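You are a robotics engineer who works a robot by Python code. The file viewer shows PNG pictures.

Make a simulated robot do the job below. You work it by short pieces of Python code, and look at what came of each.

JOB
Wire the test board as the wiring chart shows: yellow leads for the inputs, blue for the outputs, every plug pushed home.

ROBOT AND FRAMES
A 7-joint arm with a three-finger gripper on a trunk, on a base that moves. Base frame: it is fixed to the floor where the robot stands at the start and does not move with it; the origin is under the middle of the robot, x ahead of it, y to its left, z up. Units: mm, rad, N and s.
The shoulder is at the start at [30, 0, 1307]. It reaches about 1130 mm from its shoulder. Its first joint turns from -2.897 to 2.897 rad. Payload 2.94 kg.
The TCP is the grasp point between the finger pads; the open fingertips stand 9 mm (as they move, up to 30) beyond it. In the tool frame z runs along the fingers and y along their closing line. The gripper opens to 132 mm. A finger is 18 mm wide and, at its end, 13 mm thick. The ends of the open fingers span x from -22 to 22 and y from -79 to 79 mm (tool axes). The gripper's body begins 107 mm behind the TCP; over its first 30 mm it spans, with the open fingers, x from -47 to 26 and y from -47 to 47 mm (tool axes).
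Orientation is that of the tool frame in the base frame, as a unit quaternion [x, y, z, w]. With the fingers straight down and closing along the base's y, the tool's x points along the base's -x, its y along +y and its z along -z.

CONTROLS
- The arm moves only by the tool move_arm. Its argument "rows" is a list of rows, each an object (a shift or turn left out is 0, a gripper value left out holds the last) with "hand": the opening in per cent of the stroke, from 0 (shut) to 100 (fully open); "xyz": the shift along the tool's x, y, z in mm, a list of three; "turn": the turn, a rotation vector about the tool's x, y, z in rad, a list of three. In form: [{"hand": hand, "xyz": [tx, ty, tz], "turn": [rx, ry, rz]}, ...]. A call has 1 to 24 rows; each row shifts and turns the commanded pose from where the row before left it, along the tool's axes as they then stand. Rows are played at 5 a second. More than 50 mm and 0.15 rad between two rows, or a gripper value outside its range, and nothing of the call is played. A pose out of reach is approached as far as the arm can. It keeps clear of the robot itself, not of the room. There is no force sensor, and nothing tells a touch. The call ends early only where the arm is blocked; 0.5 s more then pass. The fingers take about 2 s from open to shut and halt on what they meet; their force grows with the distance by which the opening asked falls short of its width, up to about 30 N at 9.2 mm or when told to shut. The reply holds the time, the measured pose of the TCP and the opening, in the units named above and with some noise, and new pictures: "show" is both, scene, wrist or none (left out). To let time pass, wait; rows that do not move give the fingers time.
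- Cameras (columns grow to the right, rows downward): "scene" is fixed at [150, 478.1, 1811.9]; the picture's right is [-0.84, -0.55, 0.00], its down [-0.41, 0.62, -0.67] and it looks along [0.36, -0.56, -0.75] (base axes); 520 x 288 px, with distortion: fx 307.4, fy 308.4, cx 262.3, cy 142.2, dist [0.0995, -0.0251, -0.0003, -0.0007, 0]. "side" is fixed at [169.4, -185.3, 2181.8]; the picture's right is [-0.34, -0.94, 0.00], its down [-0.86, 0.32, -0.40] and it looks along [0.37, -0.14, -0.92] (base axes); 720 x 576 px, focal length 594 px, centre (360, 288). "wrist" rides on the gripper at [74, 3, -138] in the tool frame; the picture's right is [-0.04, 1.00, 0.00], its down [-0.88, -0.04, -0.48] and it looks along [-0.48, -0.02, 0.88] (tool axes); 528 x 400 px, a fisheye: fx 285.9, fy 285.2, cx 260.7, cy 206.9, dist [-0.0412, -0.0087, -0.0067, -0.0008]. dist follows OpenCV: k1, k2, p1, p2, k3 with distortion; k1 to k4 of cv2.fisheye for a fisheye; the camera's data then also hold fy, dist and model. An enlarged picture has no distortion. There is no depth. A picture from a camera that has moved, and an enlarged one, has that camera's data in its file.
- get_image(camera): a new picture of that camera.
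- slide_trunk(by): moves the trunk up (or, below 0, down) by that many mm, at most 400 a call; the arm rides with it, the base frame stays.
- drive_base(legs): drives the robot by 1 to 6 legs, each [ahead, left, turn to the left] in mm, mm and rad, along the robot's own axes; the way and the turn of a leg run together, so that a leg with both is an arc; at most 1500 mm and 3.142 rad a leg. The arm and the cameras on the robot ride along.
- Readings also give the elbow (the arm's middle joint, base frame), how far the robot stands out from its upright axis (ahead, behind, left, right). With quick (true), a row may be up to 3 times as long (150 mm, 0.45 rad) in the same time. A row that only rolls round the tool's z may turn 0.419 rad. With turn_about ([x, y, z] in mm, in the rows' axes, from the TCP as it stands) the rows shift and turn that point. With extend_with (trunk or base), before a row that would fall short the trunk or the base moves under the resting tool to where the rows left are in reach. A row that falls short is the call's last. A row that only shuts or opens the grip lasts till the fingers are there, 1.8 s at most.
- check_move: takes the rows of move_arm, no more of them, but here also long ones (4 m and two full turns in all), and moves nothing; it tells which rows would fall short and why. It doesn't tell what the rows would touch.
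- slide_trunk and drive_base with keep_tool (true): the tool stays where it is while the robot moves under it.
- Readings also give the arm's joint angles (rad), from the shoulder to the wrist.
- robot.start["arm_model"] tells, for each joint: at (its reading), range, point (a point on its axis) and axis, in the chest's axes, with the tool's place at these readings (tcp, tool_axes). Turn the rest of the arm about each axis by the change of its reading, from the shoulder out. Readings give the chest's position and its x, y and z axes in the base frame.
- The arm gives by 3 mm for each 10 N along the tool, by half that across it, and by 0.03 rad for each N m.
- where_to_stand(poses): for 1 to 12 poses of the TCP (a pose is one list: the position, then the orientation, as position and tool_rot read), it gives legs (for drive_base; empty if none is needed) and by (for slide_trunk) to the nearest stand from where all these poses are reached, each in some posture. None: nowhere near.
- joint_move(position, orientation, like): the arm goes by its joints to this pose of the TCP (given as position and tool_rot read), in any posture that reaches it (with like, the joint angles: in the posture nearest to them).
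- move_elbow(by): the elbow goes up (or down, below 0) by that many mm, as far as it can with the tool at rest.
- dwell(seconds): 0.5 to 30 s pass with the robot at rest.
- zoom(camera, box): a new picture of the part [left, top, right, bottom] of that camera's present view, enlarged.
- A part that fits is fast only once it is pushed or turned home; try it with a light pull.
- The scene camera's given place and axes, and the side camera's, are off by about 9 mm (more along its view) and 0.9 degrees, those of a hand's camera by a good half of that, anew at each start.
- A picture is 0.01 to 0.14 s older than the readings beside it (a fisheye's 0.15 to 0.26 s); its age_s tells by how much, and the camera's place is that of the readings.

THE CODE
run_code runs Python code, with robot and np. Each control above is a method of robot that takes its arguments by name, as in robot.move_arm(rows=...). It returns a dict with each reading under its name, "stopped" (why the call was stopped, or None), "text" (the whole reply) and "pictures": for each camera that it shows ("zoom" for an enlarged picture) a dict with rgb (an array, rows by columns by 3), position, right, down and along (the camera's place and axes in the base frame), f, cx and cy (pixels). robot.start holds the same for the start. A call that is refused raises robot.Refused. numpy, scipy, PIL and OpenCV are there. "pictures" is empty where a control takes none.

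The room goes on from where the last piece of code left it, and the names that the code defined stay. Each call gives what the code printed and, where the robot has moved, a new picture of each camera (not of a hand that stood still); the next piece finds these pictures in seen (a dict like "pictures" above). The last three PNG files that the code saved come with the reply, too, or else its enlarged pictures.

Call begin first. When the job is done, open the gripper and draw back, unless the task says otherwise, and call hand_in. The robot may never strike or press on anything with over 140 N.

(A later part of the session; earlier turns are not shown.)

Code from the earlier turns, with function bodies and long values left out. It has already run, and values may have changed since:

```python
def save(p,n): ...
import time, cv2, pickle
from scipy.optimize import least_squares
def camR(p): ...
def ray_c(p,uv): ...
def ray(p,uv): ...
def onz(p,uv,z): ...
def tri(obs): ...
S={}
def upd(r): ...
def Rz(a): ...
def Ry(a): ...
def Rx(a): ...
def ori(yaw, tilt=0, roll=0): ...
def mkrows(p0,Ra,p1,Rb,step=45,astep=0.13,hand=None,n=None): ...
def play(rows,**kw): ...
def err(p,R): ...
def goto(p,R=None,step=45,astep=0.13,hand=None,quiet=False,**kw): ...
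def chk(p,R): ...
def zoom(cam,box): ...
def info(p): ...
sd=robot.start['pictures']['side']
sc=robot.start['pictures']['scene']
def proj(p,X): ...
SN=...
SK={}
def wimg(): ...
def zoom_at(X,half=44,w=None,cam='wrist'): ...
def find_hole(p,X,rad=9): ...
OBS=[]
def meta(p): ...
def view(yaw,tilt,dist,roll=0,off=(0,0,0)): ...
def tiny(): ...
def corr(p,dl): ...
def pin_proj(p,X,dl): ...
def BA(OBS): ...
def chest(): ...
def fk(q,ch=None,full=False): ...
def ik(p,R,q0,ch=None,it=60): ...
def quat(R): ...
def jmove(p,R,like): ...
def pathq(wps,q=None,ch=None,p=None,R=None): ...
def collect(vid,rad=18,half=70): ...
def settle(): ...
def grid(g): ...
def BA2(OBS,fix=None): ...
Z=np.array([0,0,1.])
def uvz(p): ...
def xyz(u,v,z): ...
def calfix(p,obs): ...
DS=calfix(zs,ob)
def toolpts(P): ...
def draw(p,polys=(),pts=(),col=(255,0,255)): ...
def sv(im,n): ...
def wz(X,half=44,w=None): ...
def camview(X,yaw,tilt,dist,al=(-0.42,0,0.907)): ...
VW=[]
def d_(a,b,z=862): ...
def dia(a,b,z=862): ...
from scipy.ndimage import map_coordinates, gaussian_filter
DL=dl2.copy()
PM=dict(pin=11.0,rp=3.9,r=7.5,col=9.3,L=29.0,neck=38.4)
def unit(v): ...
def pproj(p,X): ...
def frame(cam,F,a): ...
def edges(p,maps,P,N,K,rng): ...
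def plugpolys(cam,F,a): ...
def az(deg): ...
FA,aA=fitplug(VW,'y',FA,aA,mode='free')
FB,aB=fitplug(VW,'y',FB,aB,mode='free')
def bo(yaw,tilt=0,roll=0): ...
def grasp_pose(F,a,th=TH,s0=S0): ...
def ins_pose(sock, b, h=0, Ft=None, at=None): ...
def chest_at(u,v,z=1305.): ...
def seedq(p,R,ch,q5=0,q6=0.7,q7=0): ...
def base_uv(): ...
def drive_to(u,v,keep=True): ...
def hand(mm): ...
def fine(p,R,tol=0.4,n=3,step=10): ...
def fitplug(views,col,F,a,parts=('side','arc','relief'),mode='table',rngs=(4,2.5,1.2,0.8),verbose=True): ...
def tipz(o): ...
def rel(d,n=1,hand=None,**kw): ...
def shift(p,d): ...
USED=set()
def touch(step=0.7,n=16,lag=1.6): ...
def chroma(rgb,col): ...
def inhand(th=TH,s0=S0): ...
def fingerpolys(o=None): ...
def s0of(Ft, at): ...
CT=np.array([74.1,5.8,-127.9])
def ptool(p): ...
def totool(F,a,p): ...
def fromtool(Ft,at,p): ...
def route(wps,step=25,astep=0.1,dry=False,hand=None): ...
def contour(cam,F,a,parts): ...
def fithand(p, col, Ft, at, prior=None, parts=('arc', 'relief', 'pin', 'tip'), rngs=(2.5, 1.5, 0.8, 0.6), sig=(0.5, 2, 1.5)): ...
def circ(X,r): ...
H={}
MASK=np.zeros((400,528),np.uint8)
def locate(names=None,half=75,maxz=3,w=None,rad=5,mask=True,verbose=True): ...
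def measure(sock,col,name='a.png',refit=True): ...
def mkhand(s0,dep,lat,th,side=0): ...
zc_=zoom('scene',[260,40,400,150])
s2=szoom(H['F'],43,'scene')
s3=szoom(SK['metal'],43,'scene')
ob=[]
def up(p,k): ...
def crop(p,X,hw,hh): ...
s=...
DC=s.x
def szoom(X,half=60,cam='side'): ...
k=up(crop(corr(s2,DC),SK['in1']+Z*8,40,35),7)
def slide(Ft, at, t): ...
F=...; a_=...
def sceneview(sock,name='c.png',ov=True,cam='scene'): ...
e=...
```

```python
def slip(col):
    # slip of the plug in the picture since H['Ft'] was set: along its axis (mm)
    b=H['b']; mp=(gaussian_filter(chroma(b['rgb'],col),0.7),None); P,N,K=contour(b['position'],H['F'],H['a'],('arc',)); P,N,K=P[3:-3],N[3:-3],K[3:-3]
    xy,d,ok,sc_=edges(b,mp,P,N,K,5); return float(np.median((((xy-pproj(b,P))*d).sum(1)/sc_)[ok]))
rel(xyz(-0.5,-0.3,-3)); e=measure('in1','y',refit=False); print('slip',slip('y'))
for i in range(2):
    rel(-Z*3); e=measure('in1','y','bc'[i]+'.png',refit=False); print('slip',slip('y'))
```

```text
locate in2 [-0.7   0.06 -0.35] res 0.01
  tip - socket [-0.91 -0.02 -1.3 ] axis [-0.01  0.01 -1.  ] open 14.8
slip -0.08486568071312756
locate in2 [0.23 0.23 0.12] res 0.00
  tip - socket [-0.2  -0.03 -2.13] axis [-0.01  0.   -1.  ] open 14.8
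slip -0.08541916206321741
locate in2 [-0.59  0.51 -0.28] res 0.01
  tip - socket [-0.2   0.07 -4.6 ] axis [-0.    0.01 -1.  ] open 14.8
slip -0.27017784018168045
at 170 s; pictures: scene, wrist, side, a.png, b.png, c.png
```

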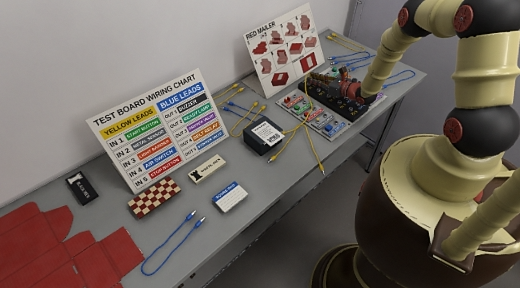

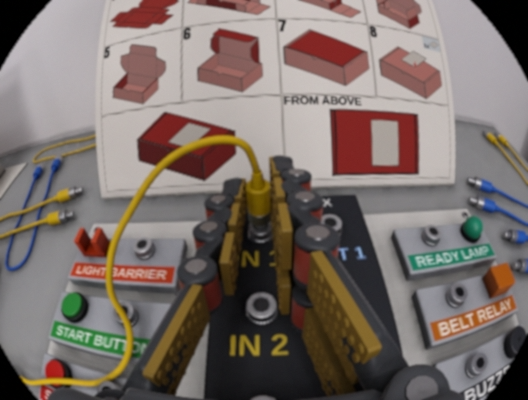

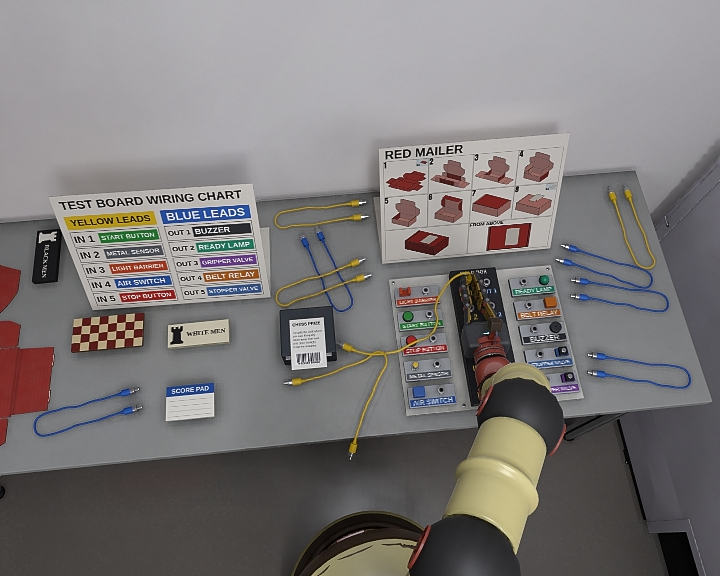

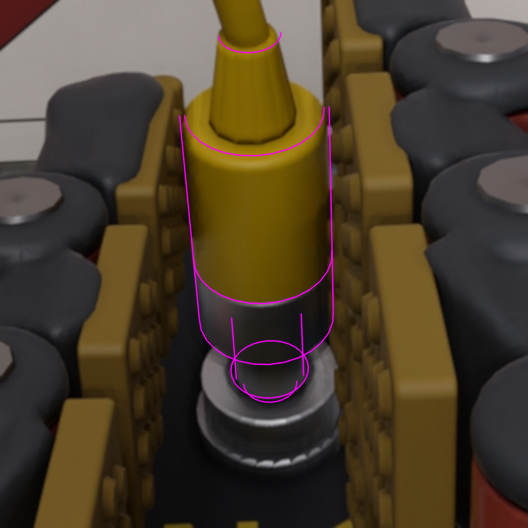

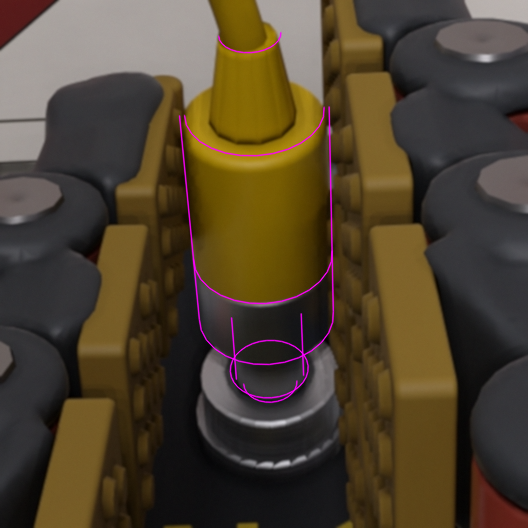

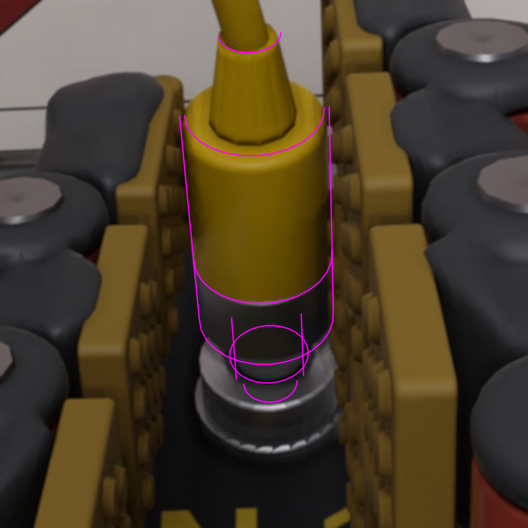

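```python
for i in range(3):
    rel(-Z*3); e=measure('in1','y','abc'[i]+'.png',refit=False); print('slip',slip('y'))
```

```text
locate in2 [-1.25  0.13 -0.65] res 0.01
  tip - socket [-0.23 -0.11 -6.05] axis [ 0.  0. -1.] open 14.8
slip -0.23322610455799103
locate in2 [-0.92  0.42 -0.48] res 0.01
  tip - socket [ 0.73  0.08 -7.33] axis [ 0.01  0.   -1.  ] open 14.8
slip -0.12320578559337766
locate in2 [-0.06  0.91  0.01] res 0.01
  tip - socket [  1.84  -0.04 -11.02] axis [ 0.01  0.01 -1.  ] open 14.8
slip -0.04846742644021523
at 172 s; pictures: scene, wrist, side, a.png, b.png, c.png
```

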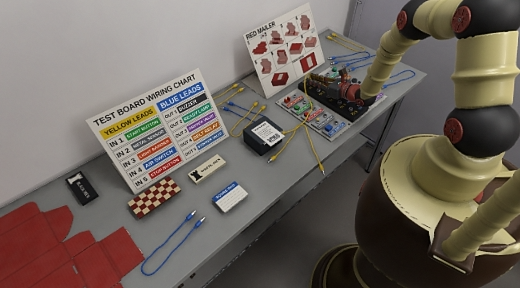

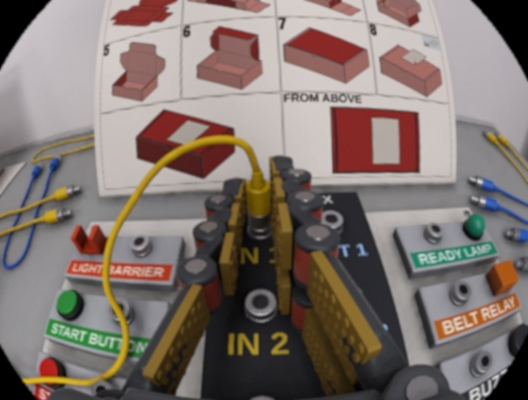

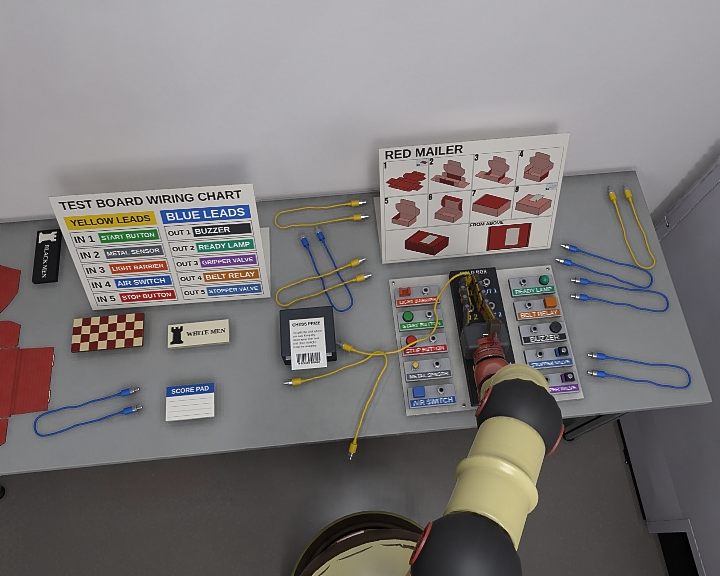

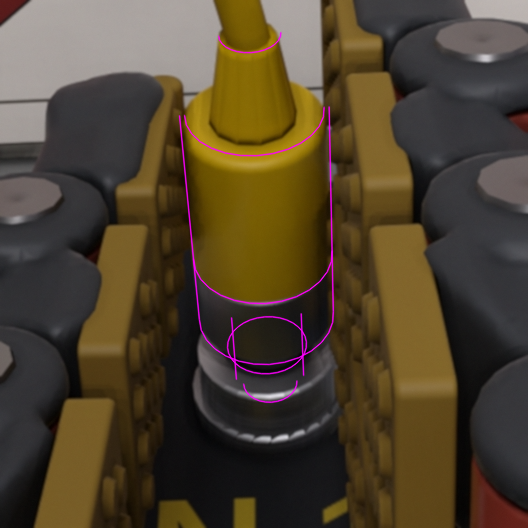

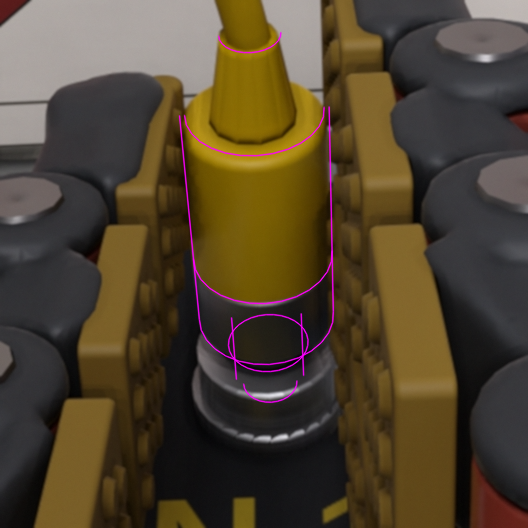

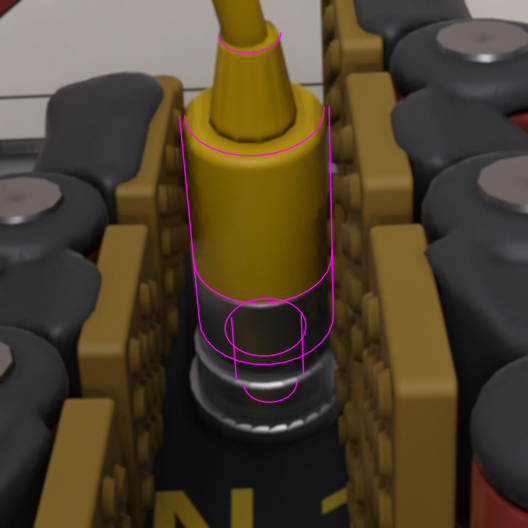

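```python
rel(-Z*3); e=measure('in1','y','a.png',refit=False); print('slip',slip('y'),S['r']['text'][:120])
sceneview('in1','b.png',ov=False)
w=corr(wimg(),DL); p=wz(SK['belt'],75,w); save(p,'c.png'); print([find_hole(p,SK[n],5) for n in('belt','ready','buzzer')])
```

```text
locate in2 buzzer [-1.13 -0.43 -0.59] res 0.02
  tip - socket [  0.67  -0.11 -11.31] axis [ 0.01  0.01 -1.  ] open 14.8
slip -0.030303012092717123 clock: 172.2
position: [586.7, -604.9, 926.7]
tool_rot: [0.779, -0.1, 0.614, 0.074]
opening: 14.8
joint angles: [0.871, 
[(np.float64(3.288667121599486), array([228.79,  85.56]), np.float64(0.68144232875569)), None, (np.float64(5.216744579925611), array([328.11, 219.19]), np.float64(0.7743676951107757))]
at 172 s; pictures: scene, wrist, side, a.png, b.png, c.png
```

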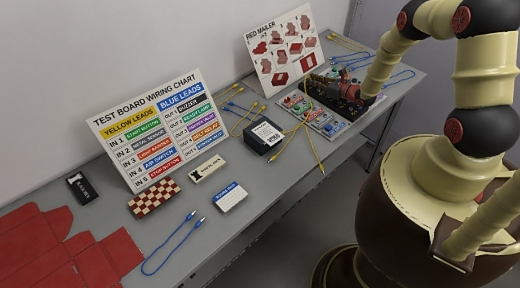

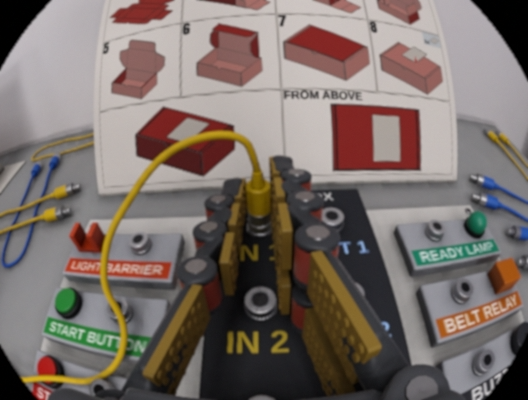

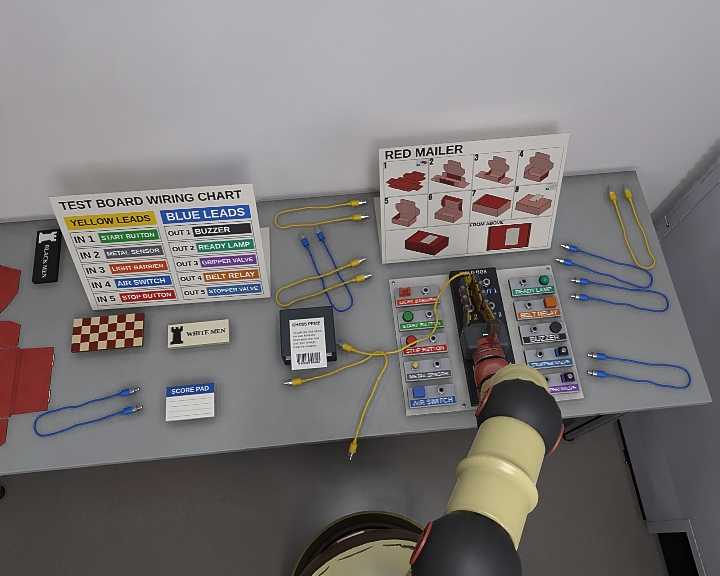

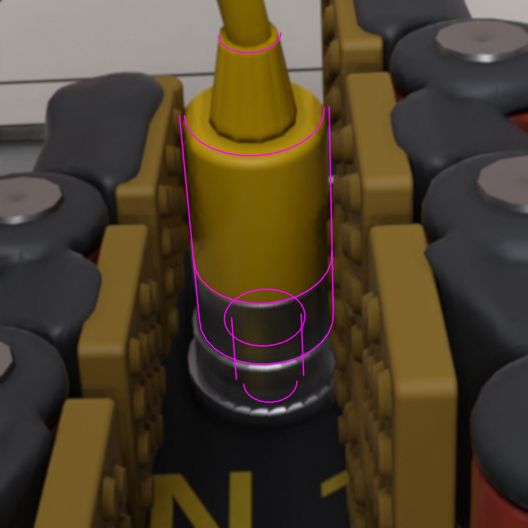

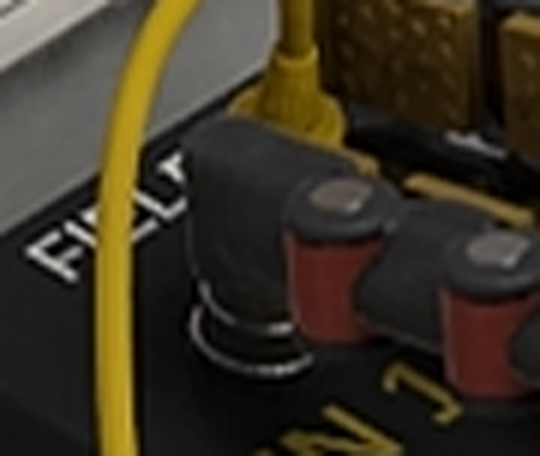

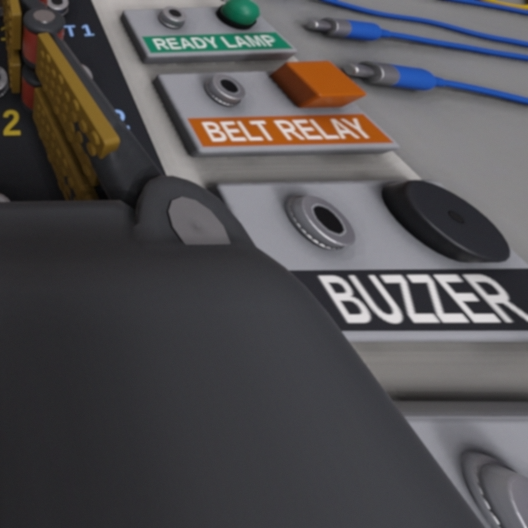

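```python
def locate(names=None,nmax=3,w=None,rad=5,mask=True,verbose=True,tries=6):
    w=w or corr(wimg(),DL); todo=[]
    for n in (names or SN):
        u,v=proj(w,SK[n])
        if n not in USED and 40<u<488 and 20<v<372 and (SK[n]-w['position'])@w['along']>30 and not(mask and S['o']<35 and MASK[int(v),int(u)]): todo.append(n)
    dist=lambda n:np.linalg.norm(SK[n]-w['position']); dirn=lambda n:unit(SK[n]-w['position']); ob=[]; k=0
    while todo and len(ob)<nmax and k<tries:
        n=min(todo,key=lambda n:dist(n)*(1 if not ob else 1/(0.15+min(np.linalg.norm(dirn(n)-dirn(o[0])) for o in ob)**0.7)))
        todo.remove(n); p=wz(SK[n],max(22,286*16/dist(n)),w); k+=1; b=find_hole(p,SK[n],rad)
        if b and 0.75<b[2]<1.2: ob.append((n,p,b[1]+0.5))
    if len(ob)<1: print('locate: none'); return np.zeros(3)
    while True:
        A=np.zeros((3,3));b=np.zeros(3);L=[]
        for m,p,uv in ob:
            o,d=ray(p,uv); M=np.eye(3)-np.outer(d[0],d[0]); A+=M; b+=M@(SK[m]-o); L.append((M,SK[m]-o))
        d=np.linalg.solve(A+np.eye(3)*0.01,b); rs=[np.linalg.norm(M@(e-d)) for M,e in L]
        if len(ob)>2 and max(rs)>0.6: ob.pop(int(np.argmax(rs)))
        else: break
    if verbose: print('locate',' '.join(o[0] for o in ob),uvz(d),'res %.2f'%max(rs))
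    return d
e=measure('in1','y',None,refit=False); print('slip',slip('y'))
rel(-Z*2); e=measure('in1','y','a.png',refit=False); print('slip',slip('y'))
rel(-Z*2); e=measure('in1','y','b.png',refit=False); print('slip',slip('y'))
```

```text
locate buzzer light ready [-1.14 -0.61 -0.99] res 0.14
  tip - socket [  0.66  -0.29 -11.71] axis [ 0.01  0.01 -1.  ] open 14.8
slip -0.030303012092717123
locate buzzer light ready [-0.72  0.07 -1.47] res 0.20
  tip - socket [  0.78  -0.12 -11.9 ] axis [ 0.01  0.   -1.  ] open 14.8
slip -0.029976519138969624
locate in2 buzzer light [-1.49  0.5  -0.59] res 0.07
  tip - socket [  1.1   -0.19 -11.73] axis [ 0.02  0.   -1.  ] open 14.8
slip -0.03030301209341989
at 173 s; pictures: scene, wrist, side, a.png, b.png
```

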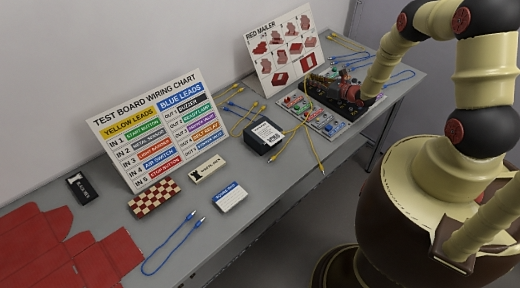

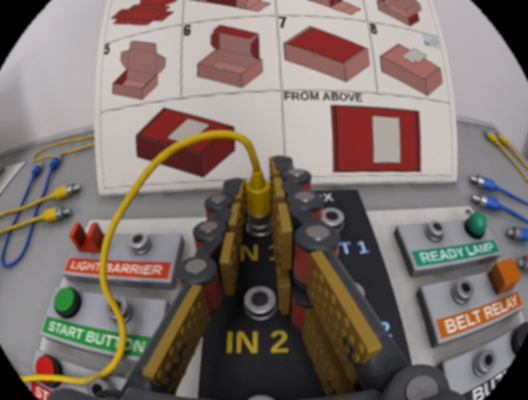

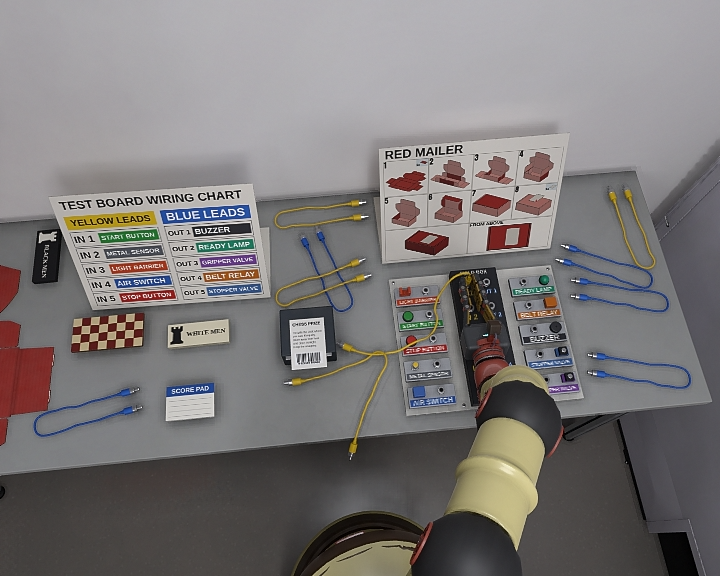

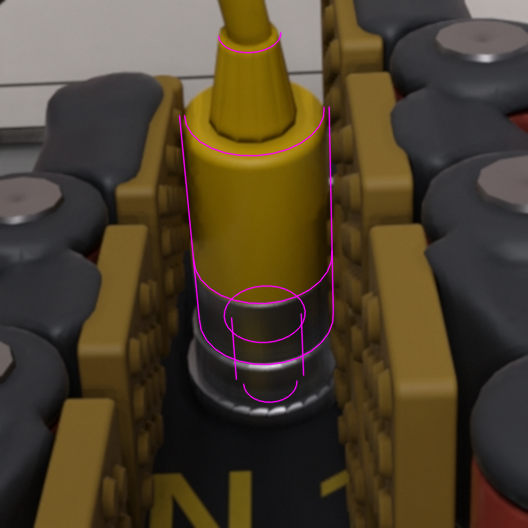

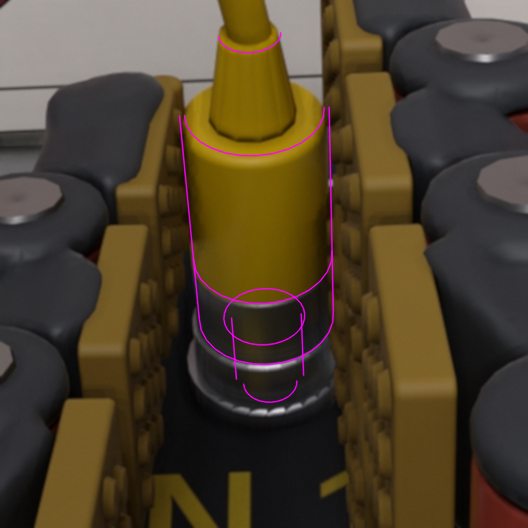

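```python
for dz in (7,3.5,2.5):
    rel(Z*dz,2); e=measure('in1','y','a.png',refit=False); print('slip',slip('y'))
```

```text
locate in2 buzzer light [-0.36  0.61 -0.77] res 0.26
  tip - socket [  1.43  -0.17 -12.47] axis [ 0.01  0.   -1.  ] open 14.8
slip -0.0848656807135653
locate in2 buzzer light [-0.18  0.24 -0.54] res 0.21
  tip - socket [  1.01  -0.14 -12.26] axis [ 0.    0.01 -1.  ] open 14.8
slip -0.15932263331112012
locate in2 buzzer light [-0.48  0.95 -0.57] res 0.20
  tip - socket [  0.73  -0.22 -12.33] axis [-0.01  0.01 -1.  ] open 14.8
slip -0.2519996217917092
at 175 s; pictures: scene, wrist, side, a.png
```

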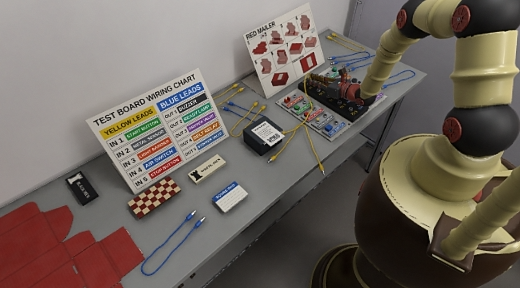

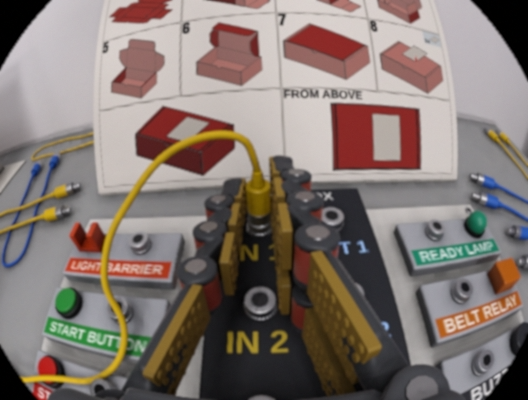

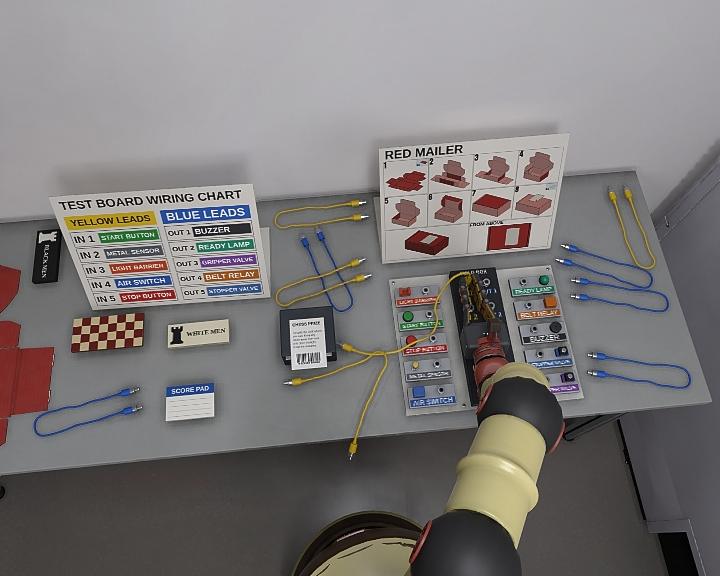

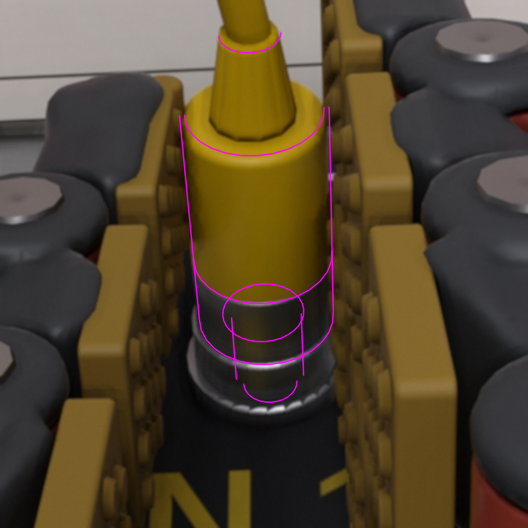

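```python
rel(-Z*3); upd(robot.move_arm(rows=[{'hand':hand(28)}])); settle()
b=wz(SK['in1']+Z*10,44); save(b,'a.png')
rel(-S['R'][:,2]*50,4); settle(); USED.add('in1')
w=corr(wimg(),DL); d=locate(w=w); b=shift(wz(SK['in1']+Z*12,40,w),d); sv(draw(b,plugpolys(b['position'],SK['in1'],-Z)),'b.png')
fitplug([b],'y',SK['in1'],-Z,parts=('side','arc'),mode='free')
H['F'],H['a']=SK['in1'],-Z; sceneview('in1','c.png')
```

```text
locate in2 buzzer stop [-0.46  0.5   0.01] res 0.14
fit [ 743.93 -441.72  894.99] az 166.5 el -87.2 n 36 med res 0.03
at 179 s; pictures: scene, wrist, side, a.png, b.png, c.png
```

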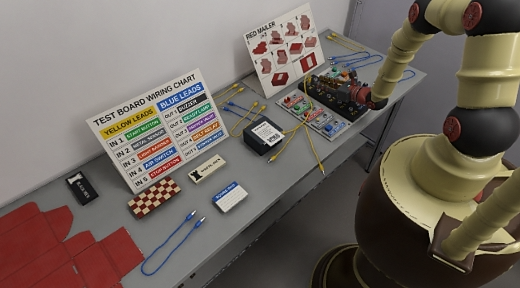

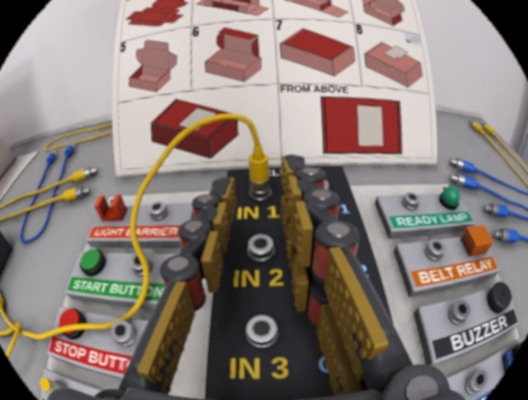

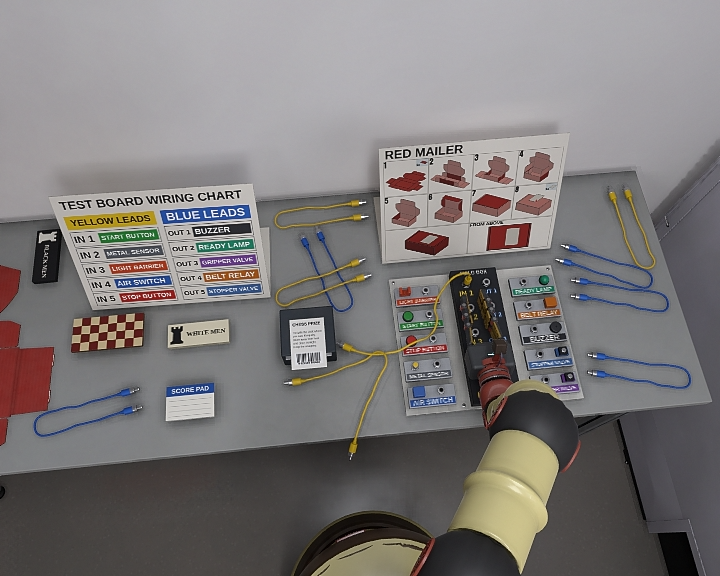

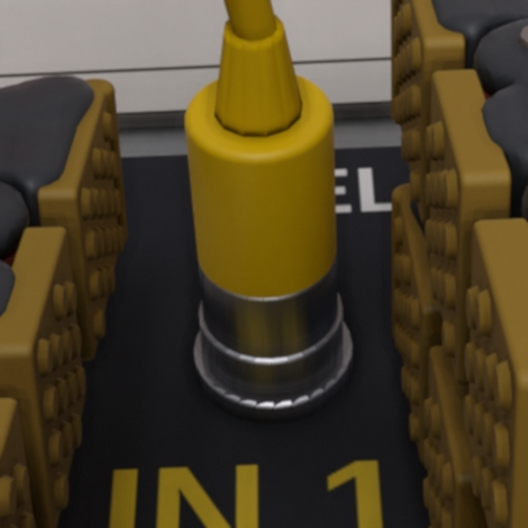

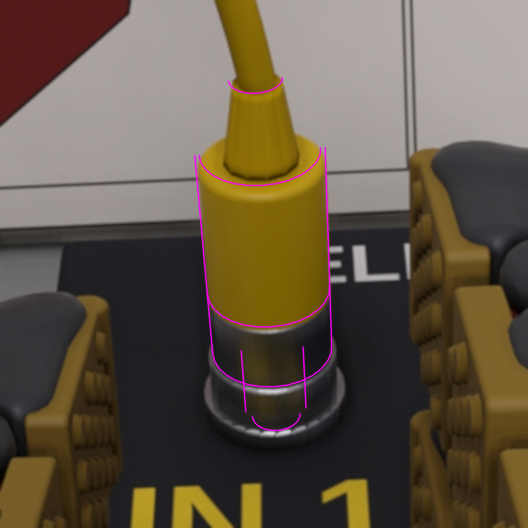

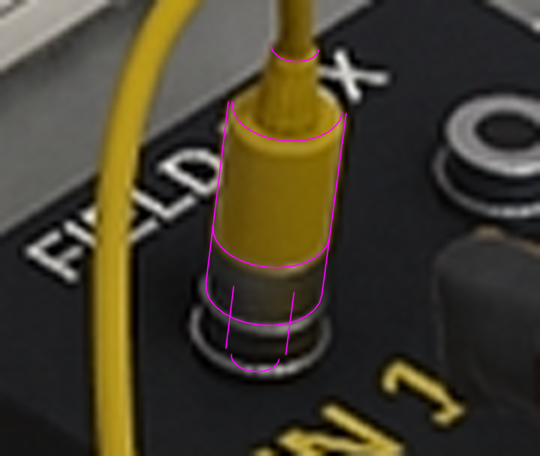

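```python
def view_d(vid):
    A=np.zeros((3,3));b=np.zeros(3)
    for v_,m,p,uv in OBS:
        if v_==vid:
            o,d=ray(corr(p,DL),uv+0.5); M=np.eye(3)-np.outer(d[0],d[0]); A+=M; b+=M@(SK[m]-o); pos=o
    return np.linalg.solve(A,b),pos
VC=[]
for i,p in enumerate(VW):
    d_,pos=view_d(30+i); print(d_,pos+d_-p['position']); VC.append(shift(p,pos+d_-p['position']))
PM0=dict(PM)
for k_ in (1,0.99,0.98):
    PM.update({a:v*k_ for a,v in PM0.items()}); print(k_)
    fitplug(VC,'y',FA,aA,mode='flat',parts=('side','arc')); fitplug(VC,'y',FB,aB,mode='flat',parts=('side','arc'))
    fitplug([b],'y',SK['in1'],-Z,parts=('side','arc'),mode='free')
PM.update(PM0)
```

```text
[-0.56  0.66  1.08] [-0.42  0.65  0.75]
[-1.14 -0.55 -0.74] [-1.16 -0.74 -1.04]
[ 0.94 -0.16 -0.24] [ 1.13 -0.02 -0.5 ]
1
fit [ 603.48 -228.44  855.87] az -51.9 el 0.0 n 108 med res 0.06
fit [ 636.69 -204.4   855.93] az -50.5 el 0.0 n 108 med res 0.05
fit [ 743.93 -441.72  894.99] az 166.5 el -87.2 n 36 med res 0.03
0.99
fit [ 603.42 -228.37  855.97] az -51.9 el 0.0 n 108 med res 0.03
fit [ 636.64 -204.32  856.  ] az -50.5 el 0.0 n 108 med res 0.05
fit [ 742.18 -441.79  896.36] az 168.3 el -87.0 n 36 med res 0.03
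0.98
fit [ 603.37 -228.29  856.05] az -51.9 el 0.0 n 108 med res 0.06
fit [ 636.57 -204.26  856.08] az -50.4 el 0.0 n 108 med res 0.07
fit [ 740.4  -441.85  897.79] az 168.6 el -87.0 n 36 med res 0.02
at 179 s; pictures: none, as the robot has not moved
```

```python
PM.update({a:v*0.99 for a,v in PM0.items()}); ZP=856.0; ZT=848.6; FO=np.array([-1.5,1.5,2.0]); DEP=3.5
route([(S['p']+xyz(-40,0,90),S['R']),(xyz(560,-380,1090),bo(-150,-55)),(xyz(520,-260,1100),bo(-110,-10))])
s1=szoom(xyz(440,-150,850),60); s2=szoom(xyz(400,-150,830),43,'scene'); save(s1,'a.png'); save(s2,'b.png')
```

```text
path: ik err 0.0000 margins [1.79 1.5  0.38 0.72 0.46 0.83 1.64] min|q6| 0.61 end [0.56 0.08 0.61 1.84 0.3  0.62 1.36]
at [ 518.65 -261.4  1099.9 ] err [1.35 1.4  0.1 ] [-0.16 -0.21 -0.11] open 27.3 q [0.57 0.08 0.6  1.84 0.3  0.63 1.36]
at 184 s; pictures: scene, wrist, side, a.png, b.png
```

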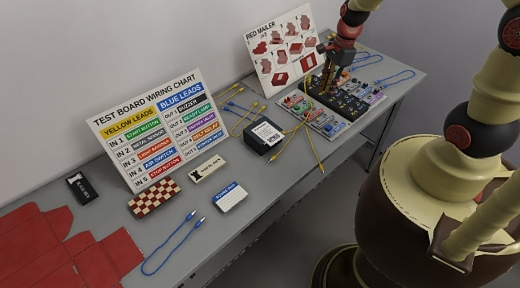

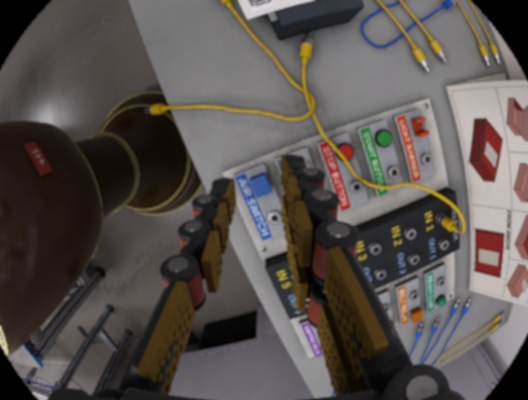

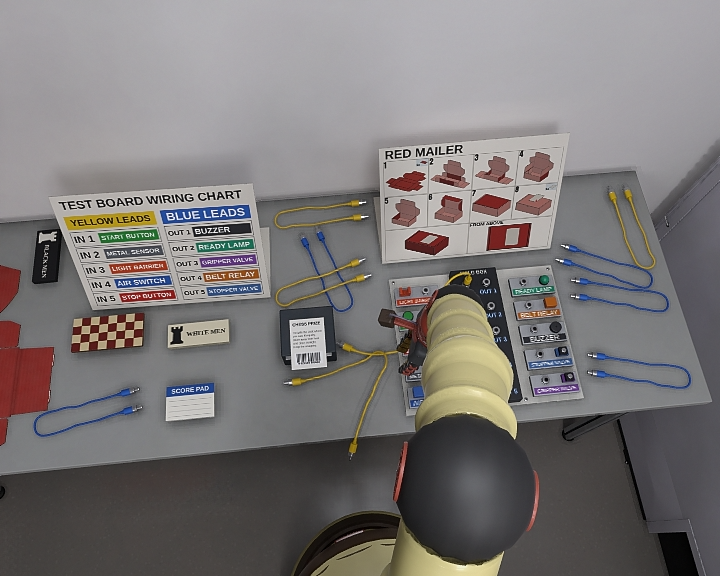

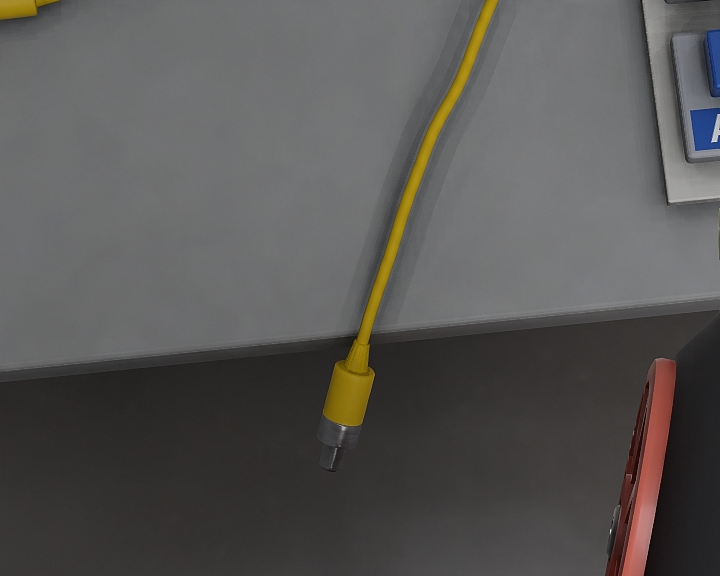

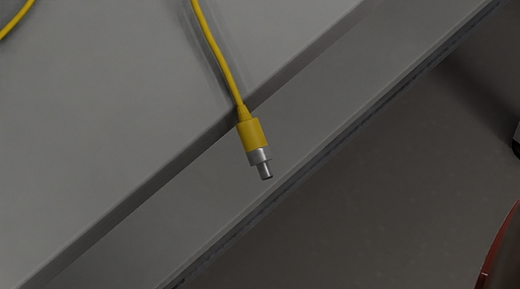

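```python
nk,e1=tri([(s1,(362,343)),(s2,(241,106))]); tp,e2=tri([(s1,(330,467)),(s2,(268,177))]); print(uvz(nk),e1,uvz(tp),e2,np.linalg.norm(tp-nk))
a_=unit(tp-nk); F,a_=fitplug([s1,s2],'y',nk+a_*38,a_,mode='free',parts=('side','arc'))
def grasp3(F,a,Ft,at):
    y=unit(np.cross(a,Z)); y=-y if False else y
    R=ori(np.degrees(np.arctan2(a[1],a[0])),np.degrees(np.arctan2(at[2],-at[0]))+np.degrees(np.arcsin(a[2])))
    return F-R@Ft,R
p,R=grasp3(F,a_,*mkhand(22,8,0,15)); print(uvz(p),R@mkhand(22,8,0,15)[1],a_)
wps=[(xyz(520,-200,1100),bo(0,0)),(xyz(480,-160,1060),bo(90,0)),(p-R[:,2]*70,R)]
route(wps,dry=True); route(wps+[(p,R)],dry=True);
```

```text
[ 420.09 -149.13  850.56] [0.36631442931610053, 0.3663144293161097] [ 380.68 -133.52  828.17] [0.4854561041029995, 0.4854561041030251] 47.940718417467004
fit [ 388.15 -136.06  833.05] az 156.9 el -22.3 n 72 med res 0.04
[ 406.16 -142.11  864.21] [-0.74  0.56 -0.38] [-0.74  0.56 -0.38]
path: ik err 0.0001 margins [2.3  1.33 0.43 0.58 2.18 1.34 1.05] min|q6| 0.10 end [ 0.14 -0.13  1.23  1.86 -0.68  0.1  -1.94]
path: ik err 0.0001 margins [2.3  1.33 0.14 0.58 2.1  1.34 1.05] min|q6| 0.09 end [ 0.15 -0.12  1.52  1.57 -0.76  0.09 -1.88]
at 184 s; pictures: none, as the robot has not moved
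```

```python
upd(robot.slide_trunk(by=-110,keep_tool=True)); print(S['q'],S['r']['chest position'])
Fh,ah=F,a_; HG=mkhand(9,7,0,22.3)
p,R=grasp3(Fh,ah,*HG)
wps=[(xyz(520,-200,1100),bo(0,0)),(xyz(480,-160,1060),bo(90,0)),(p+Z*45,R)]
route(wps+[(p,R)],dry=True); route(wps,step=45,astep=0.14,hand=hand(30)); settle()
a=wz(Fh-ah*12,44); F1,a1=fitplug([a,s1,s2],'y',Fh,ah,mode='free',parts=('side','arc')); print(s0of(*totool(F1,a1,a))); sv(draw(a,plugpolys(a['position'],F1,a1)),'a.png')
```

```text
[ 0.56 -0.06  0.53  1.81  0.23  0.86  1.46] [-8.4, -172.5, 1201.9]
path: ik err 0.0001 margins [2.31 1.32 0.72 0.53 2.64 1.1  0.33] min|q6| 0.21 end [ 0.19  0.01  0.94  1.98  0.    0.21 -2.68]
path: ik err 0.0001 margins [2.31 1.32 0.79 0.53 2.64 1.1  0.33] min|q6| 0.31 end [ 0.19 -0.08  0.87  2.04  0.    0.31 -2.67]
at [ 396.71 -139.26  903.2 ] err [1.06 0.72 2.07] [-0.12  0.02  0.06] open 30.3 q [ 0.19 -0.08  0.86  2.05  0.01  0.3  -2.68]
fit [ 389.4  -136.67  831.54] az 156.8 el -26.3 n 108 med res 0.06
[  8.36 -36.93   0.  ]
at 196 s; pictures: scene, wrist, side, a.png
```

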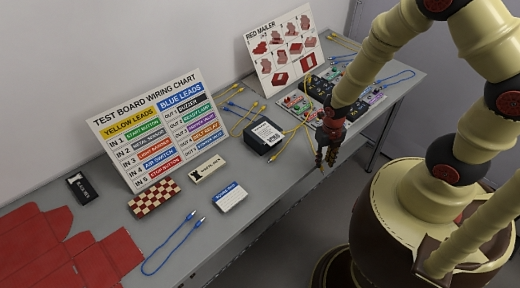

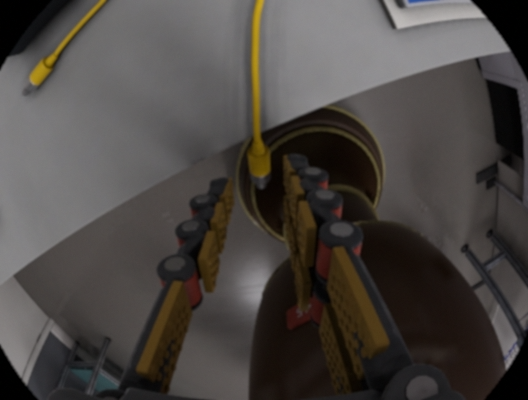

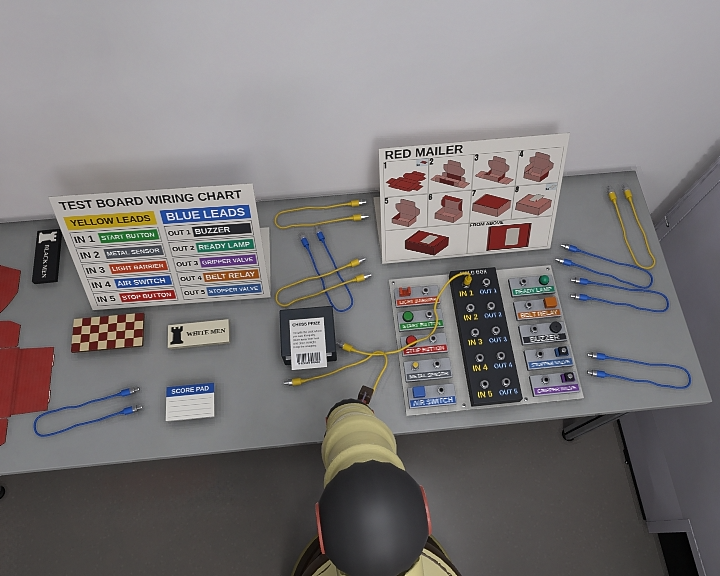

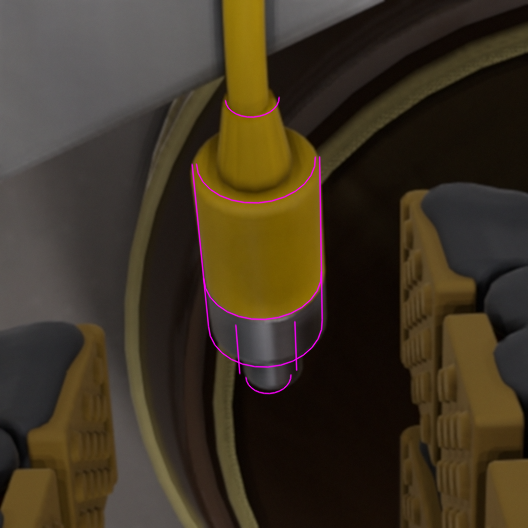

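```python
Ft,at=mkhand(9,8,0,26); p=F1-R@Ft
goto(p,R,step=10); settle(); save(wz(F1-a1*12,50),'a.png')
upd(robot.move_arm(rows=[{'hand':0}])); settle(); print(S['o']); save(wz(F1-a1*12,50),'b.png')
rel(xyz(0,0,40),4); print(S['o'])
```

```text
at [ 353.4 -234.4  858.9] err [-0.82  1.89 -0.61] [-0.12  0.02  0.06] open 30.3 q [ 0.2   0.02  0.93  1.98  0.01  0.21 -2.7 ]
14.8
14.8
at 201 s; pictures: scene, wrist, side, a.png, b.png
```

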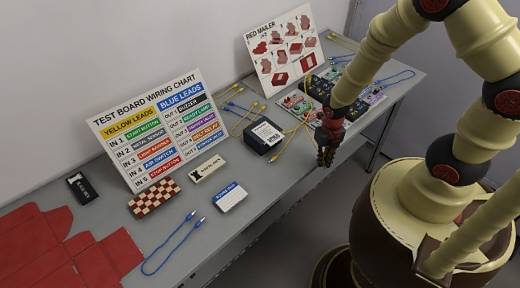

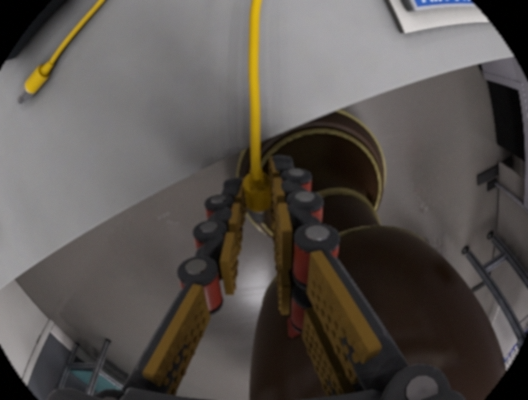

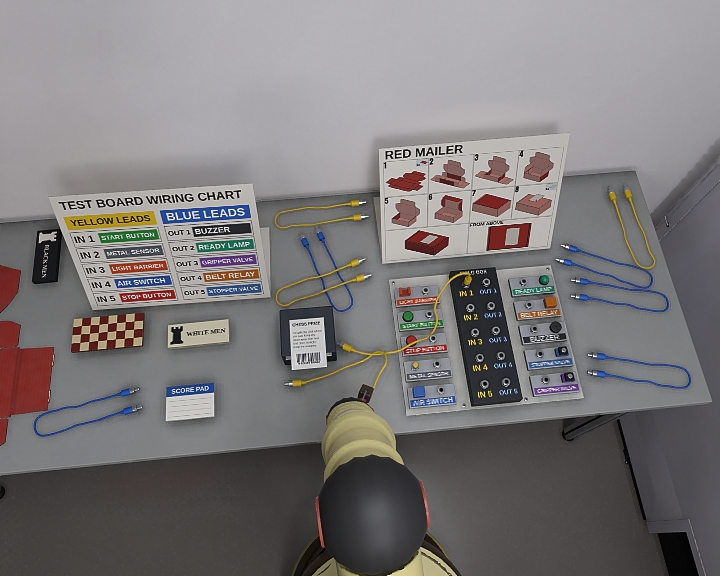

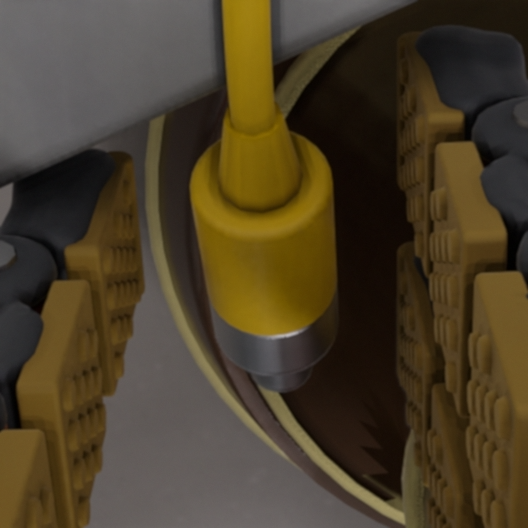

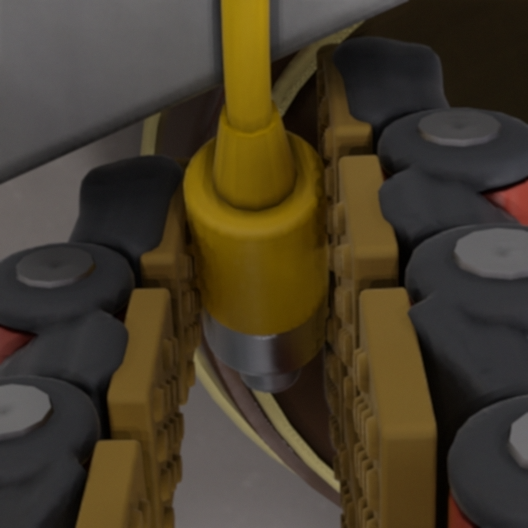

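```python
route([(xyz(470,-150,980),bo(150,0)),(xyz(570,-130,1050),bo(120,0)),(xyz(620,-90,1090),bo(90,0))],step=20); settle()
save(szoom(xyz(590,-160,900),60,'scene'),'a.png')
```

```text
path: ik err 0.0000 margins [2.63 1.4  0.85 0.56 2.85 1.08 0.34] min|q6| 0.39 end [ 0.13  0.17  0.5   1.54  0.    0.93 -1.45]
at [ 619.63  -85.5  1087.8 ] err [ 0.37 -4.5   2.2 ] [ 0.25  0.05 -0.21] open 14.8 q [ 0.12  0.16  0.51  1.55 -0.    0.92 -1.44]
at 206 s; pictures: scene, wrist, side, a.png
```

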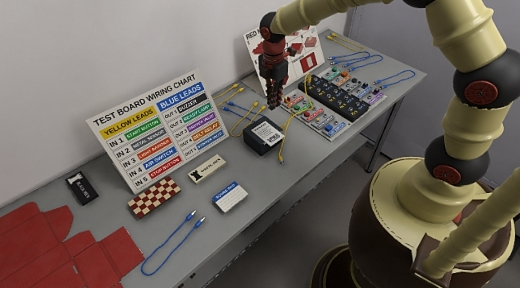

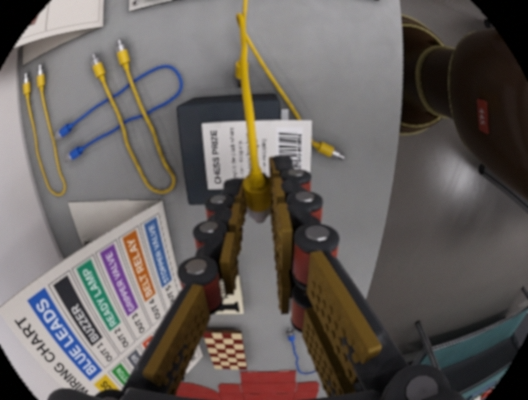

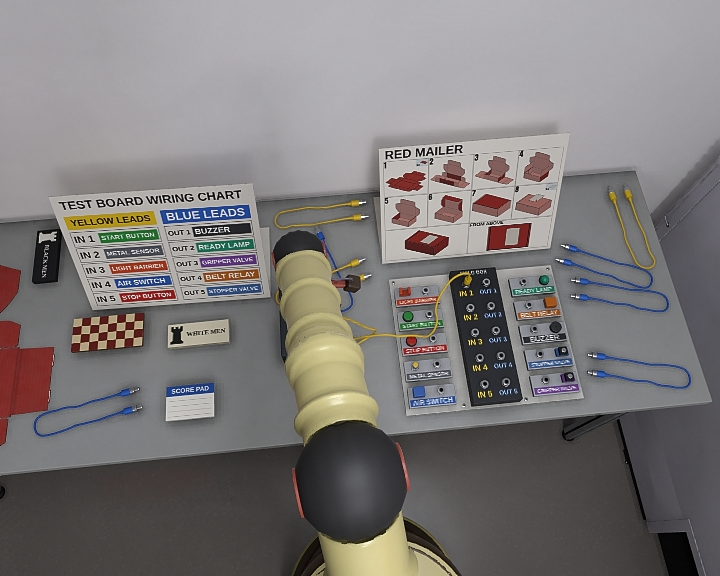

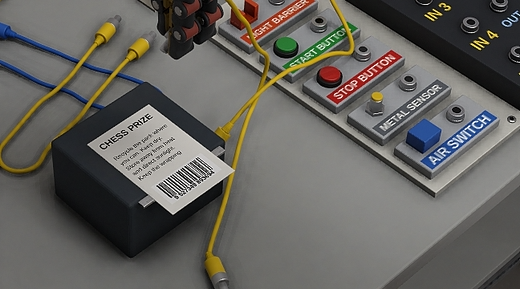

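```python
route([(xyz(610,-130,1180),bo(90,0)),(xyz(600,-135,1260),bo(90,0))],step=15); settle()
save(szoom(xyz(600,-180,980),70,'scene'),'a.png')
```

```text
path: ik err 0.0000 margins [2.65 1.51 0.81 1.02 2.86 0.75 1.47] min|q6| 0.98 end [ 0.21  0.04  0.35  1.49  0.    1.26 -1.53]
at [ 600.07 -137.07 1260.6 ] err [-0.07  2.07 -0.6 ] [ 0.25  0.05 -0.21] open 14.8 q [ 0.21  0.04  0.35  1.49 -0.    1.26 -1.53]
at 210 s; pictures: scene, wrist, side, a.png
```

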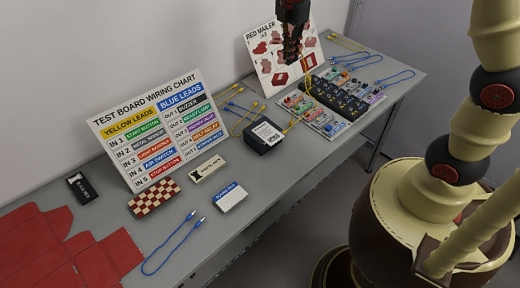

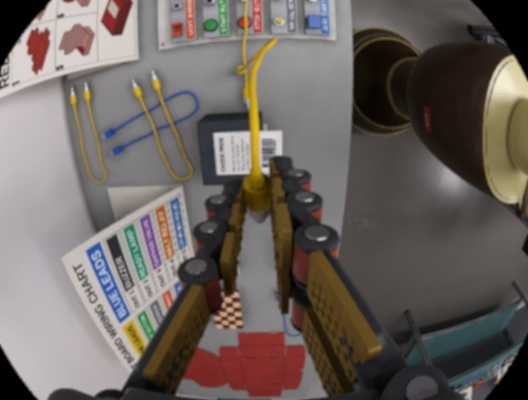

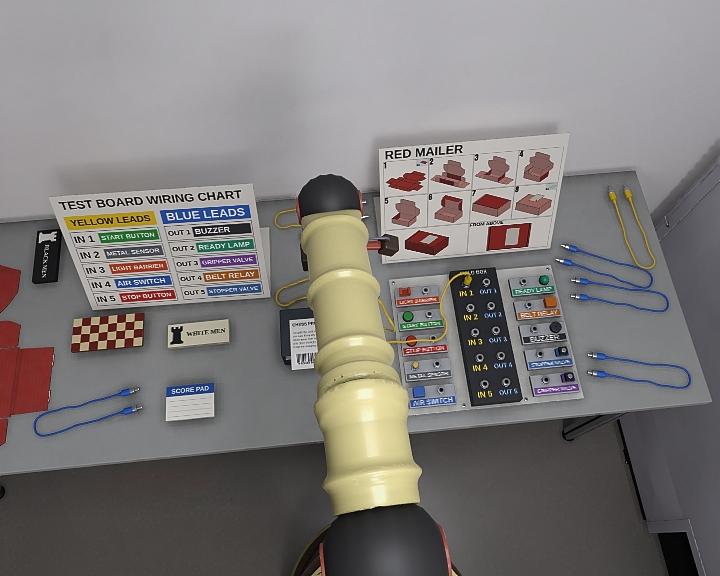

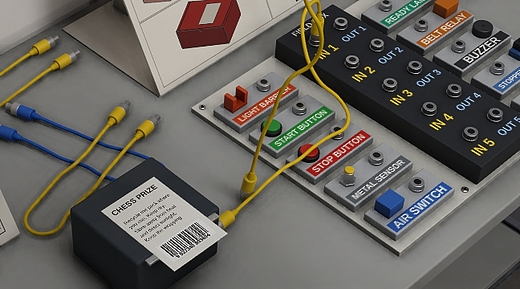

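```python
route([(xyz(600,-135,1330),bo(90,0)),(xyz(500,-125,1330),bo(90,0))],step=12); upd(robot.dwell(seconds=2))
s2=szoom(xyz(520,-200,1000),80,'scene'); save(s2,'a.png')
```

```text
path: ik err 0.0000 margins [2.65 1.27 0.73 0.92 2.86 0.6  1.47] min|q6| 1.33 end [ 0.18 -0.19  0.32  1.64  0.    1.37 -1.49]
at [ 498.9  -124.06 1332.8 ] err [ 1.1  -0.94 -2.8 ] [-0.13 -0.39  0.2 ] open 14.8 q [ 0.17 -0.19  0.31  1.64  0.    1.39 -1.49]
at 218 s; pictures: scene, wrist, side, a.png
```

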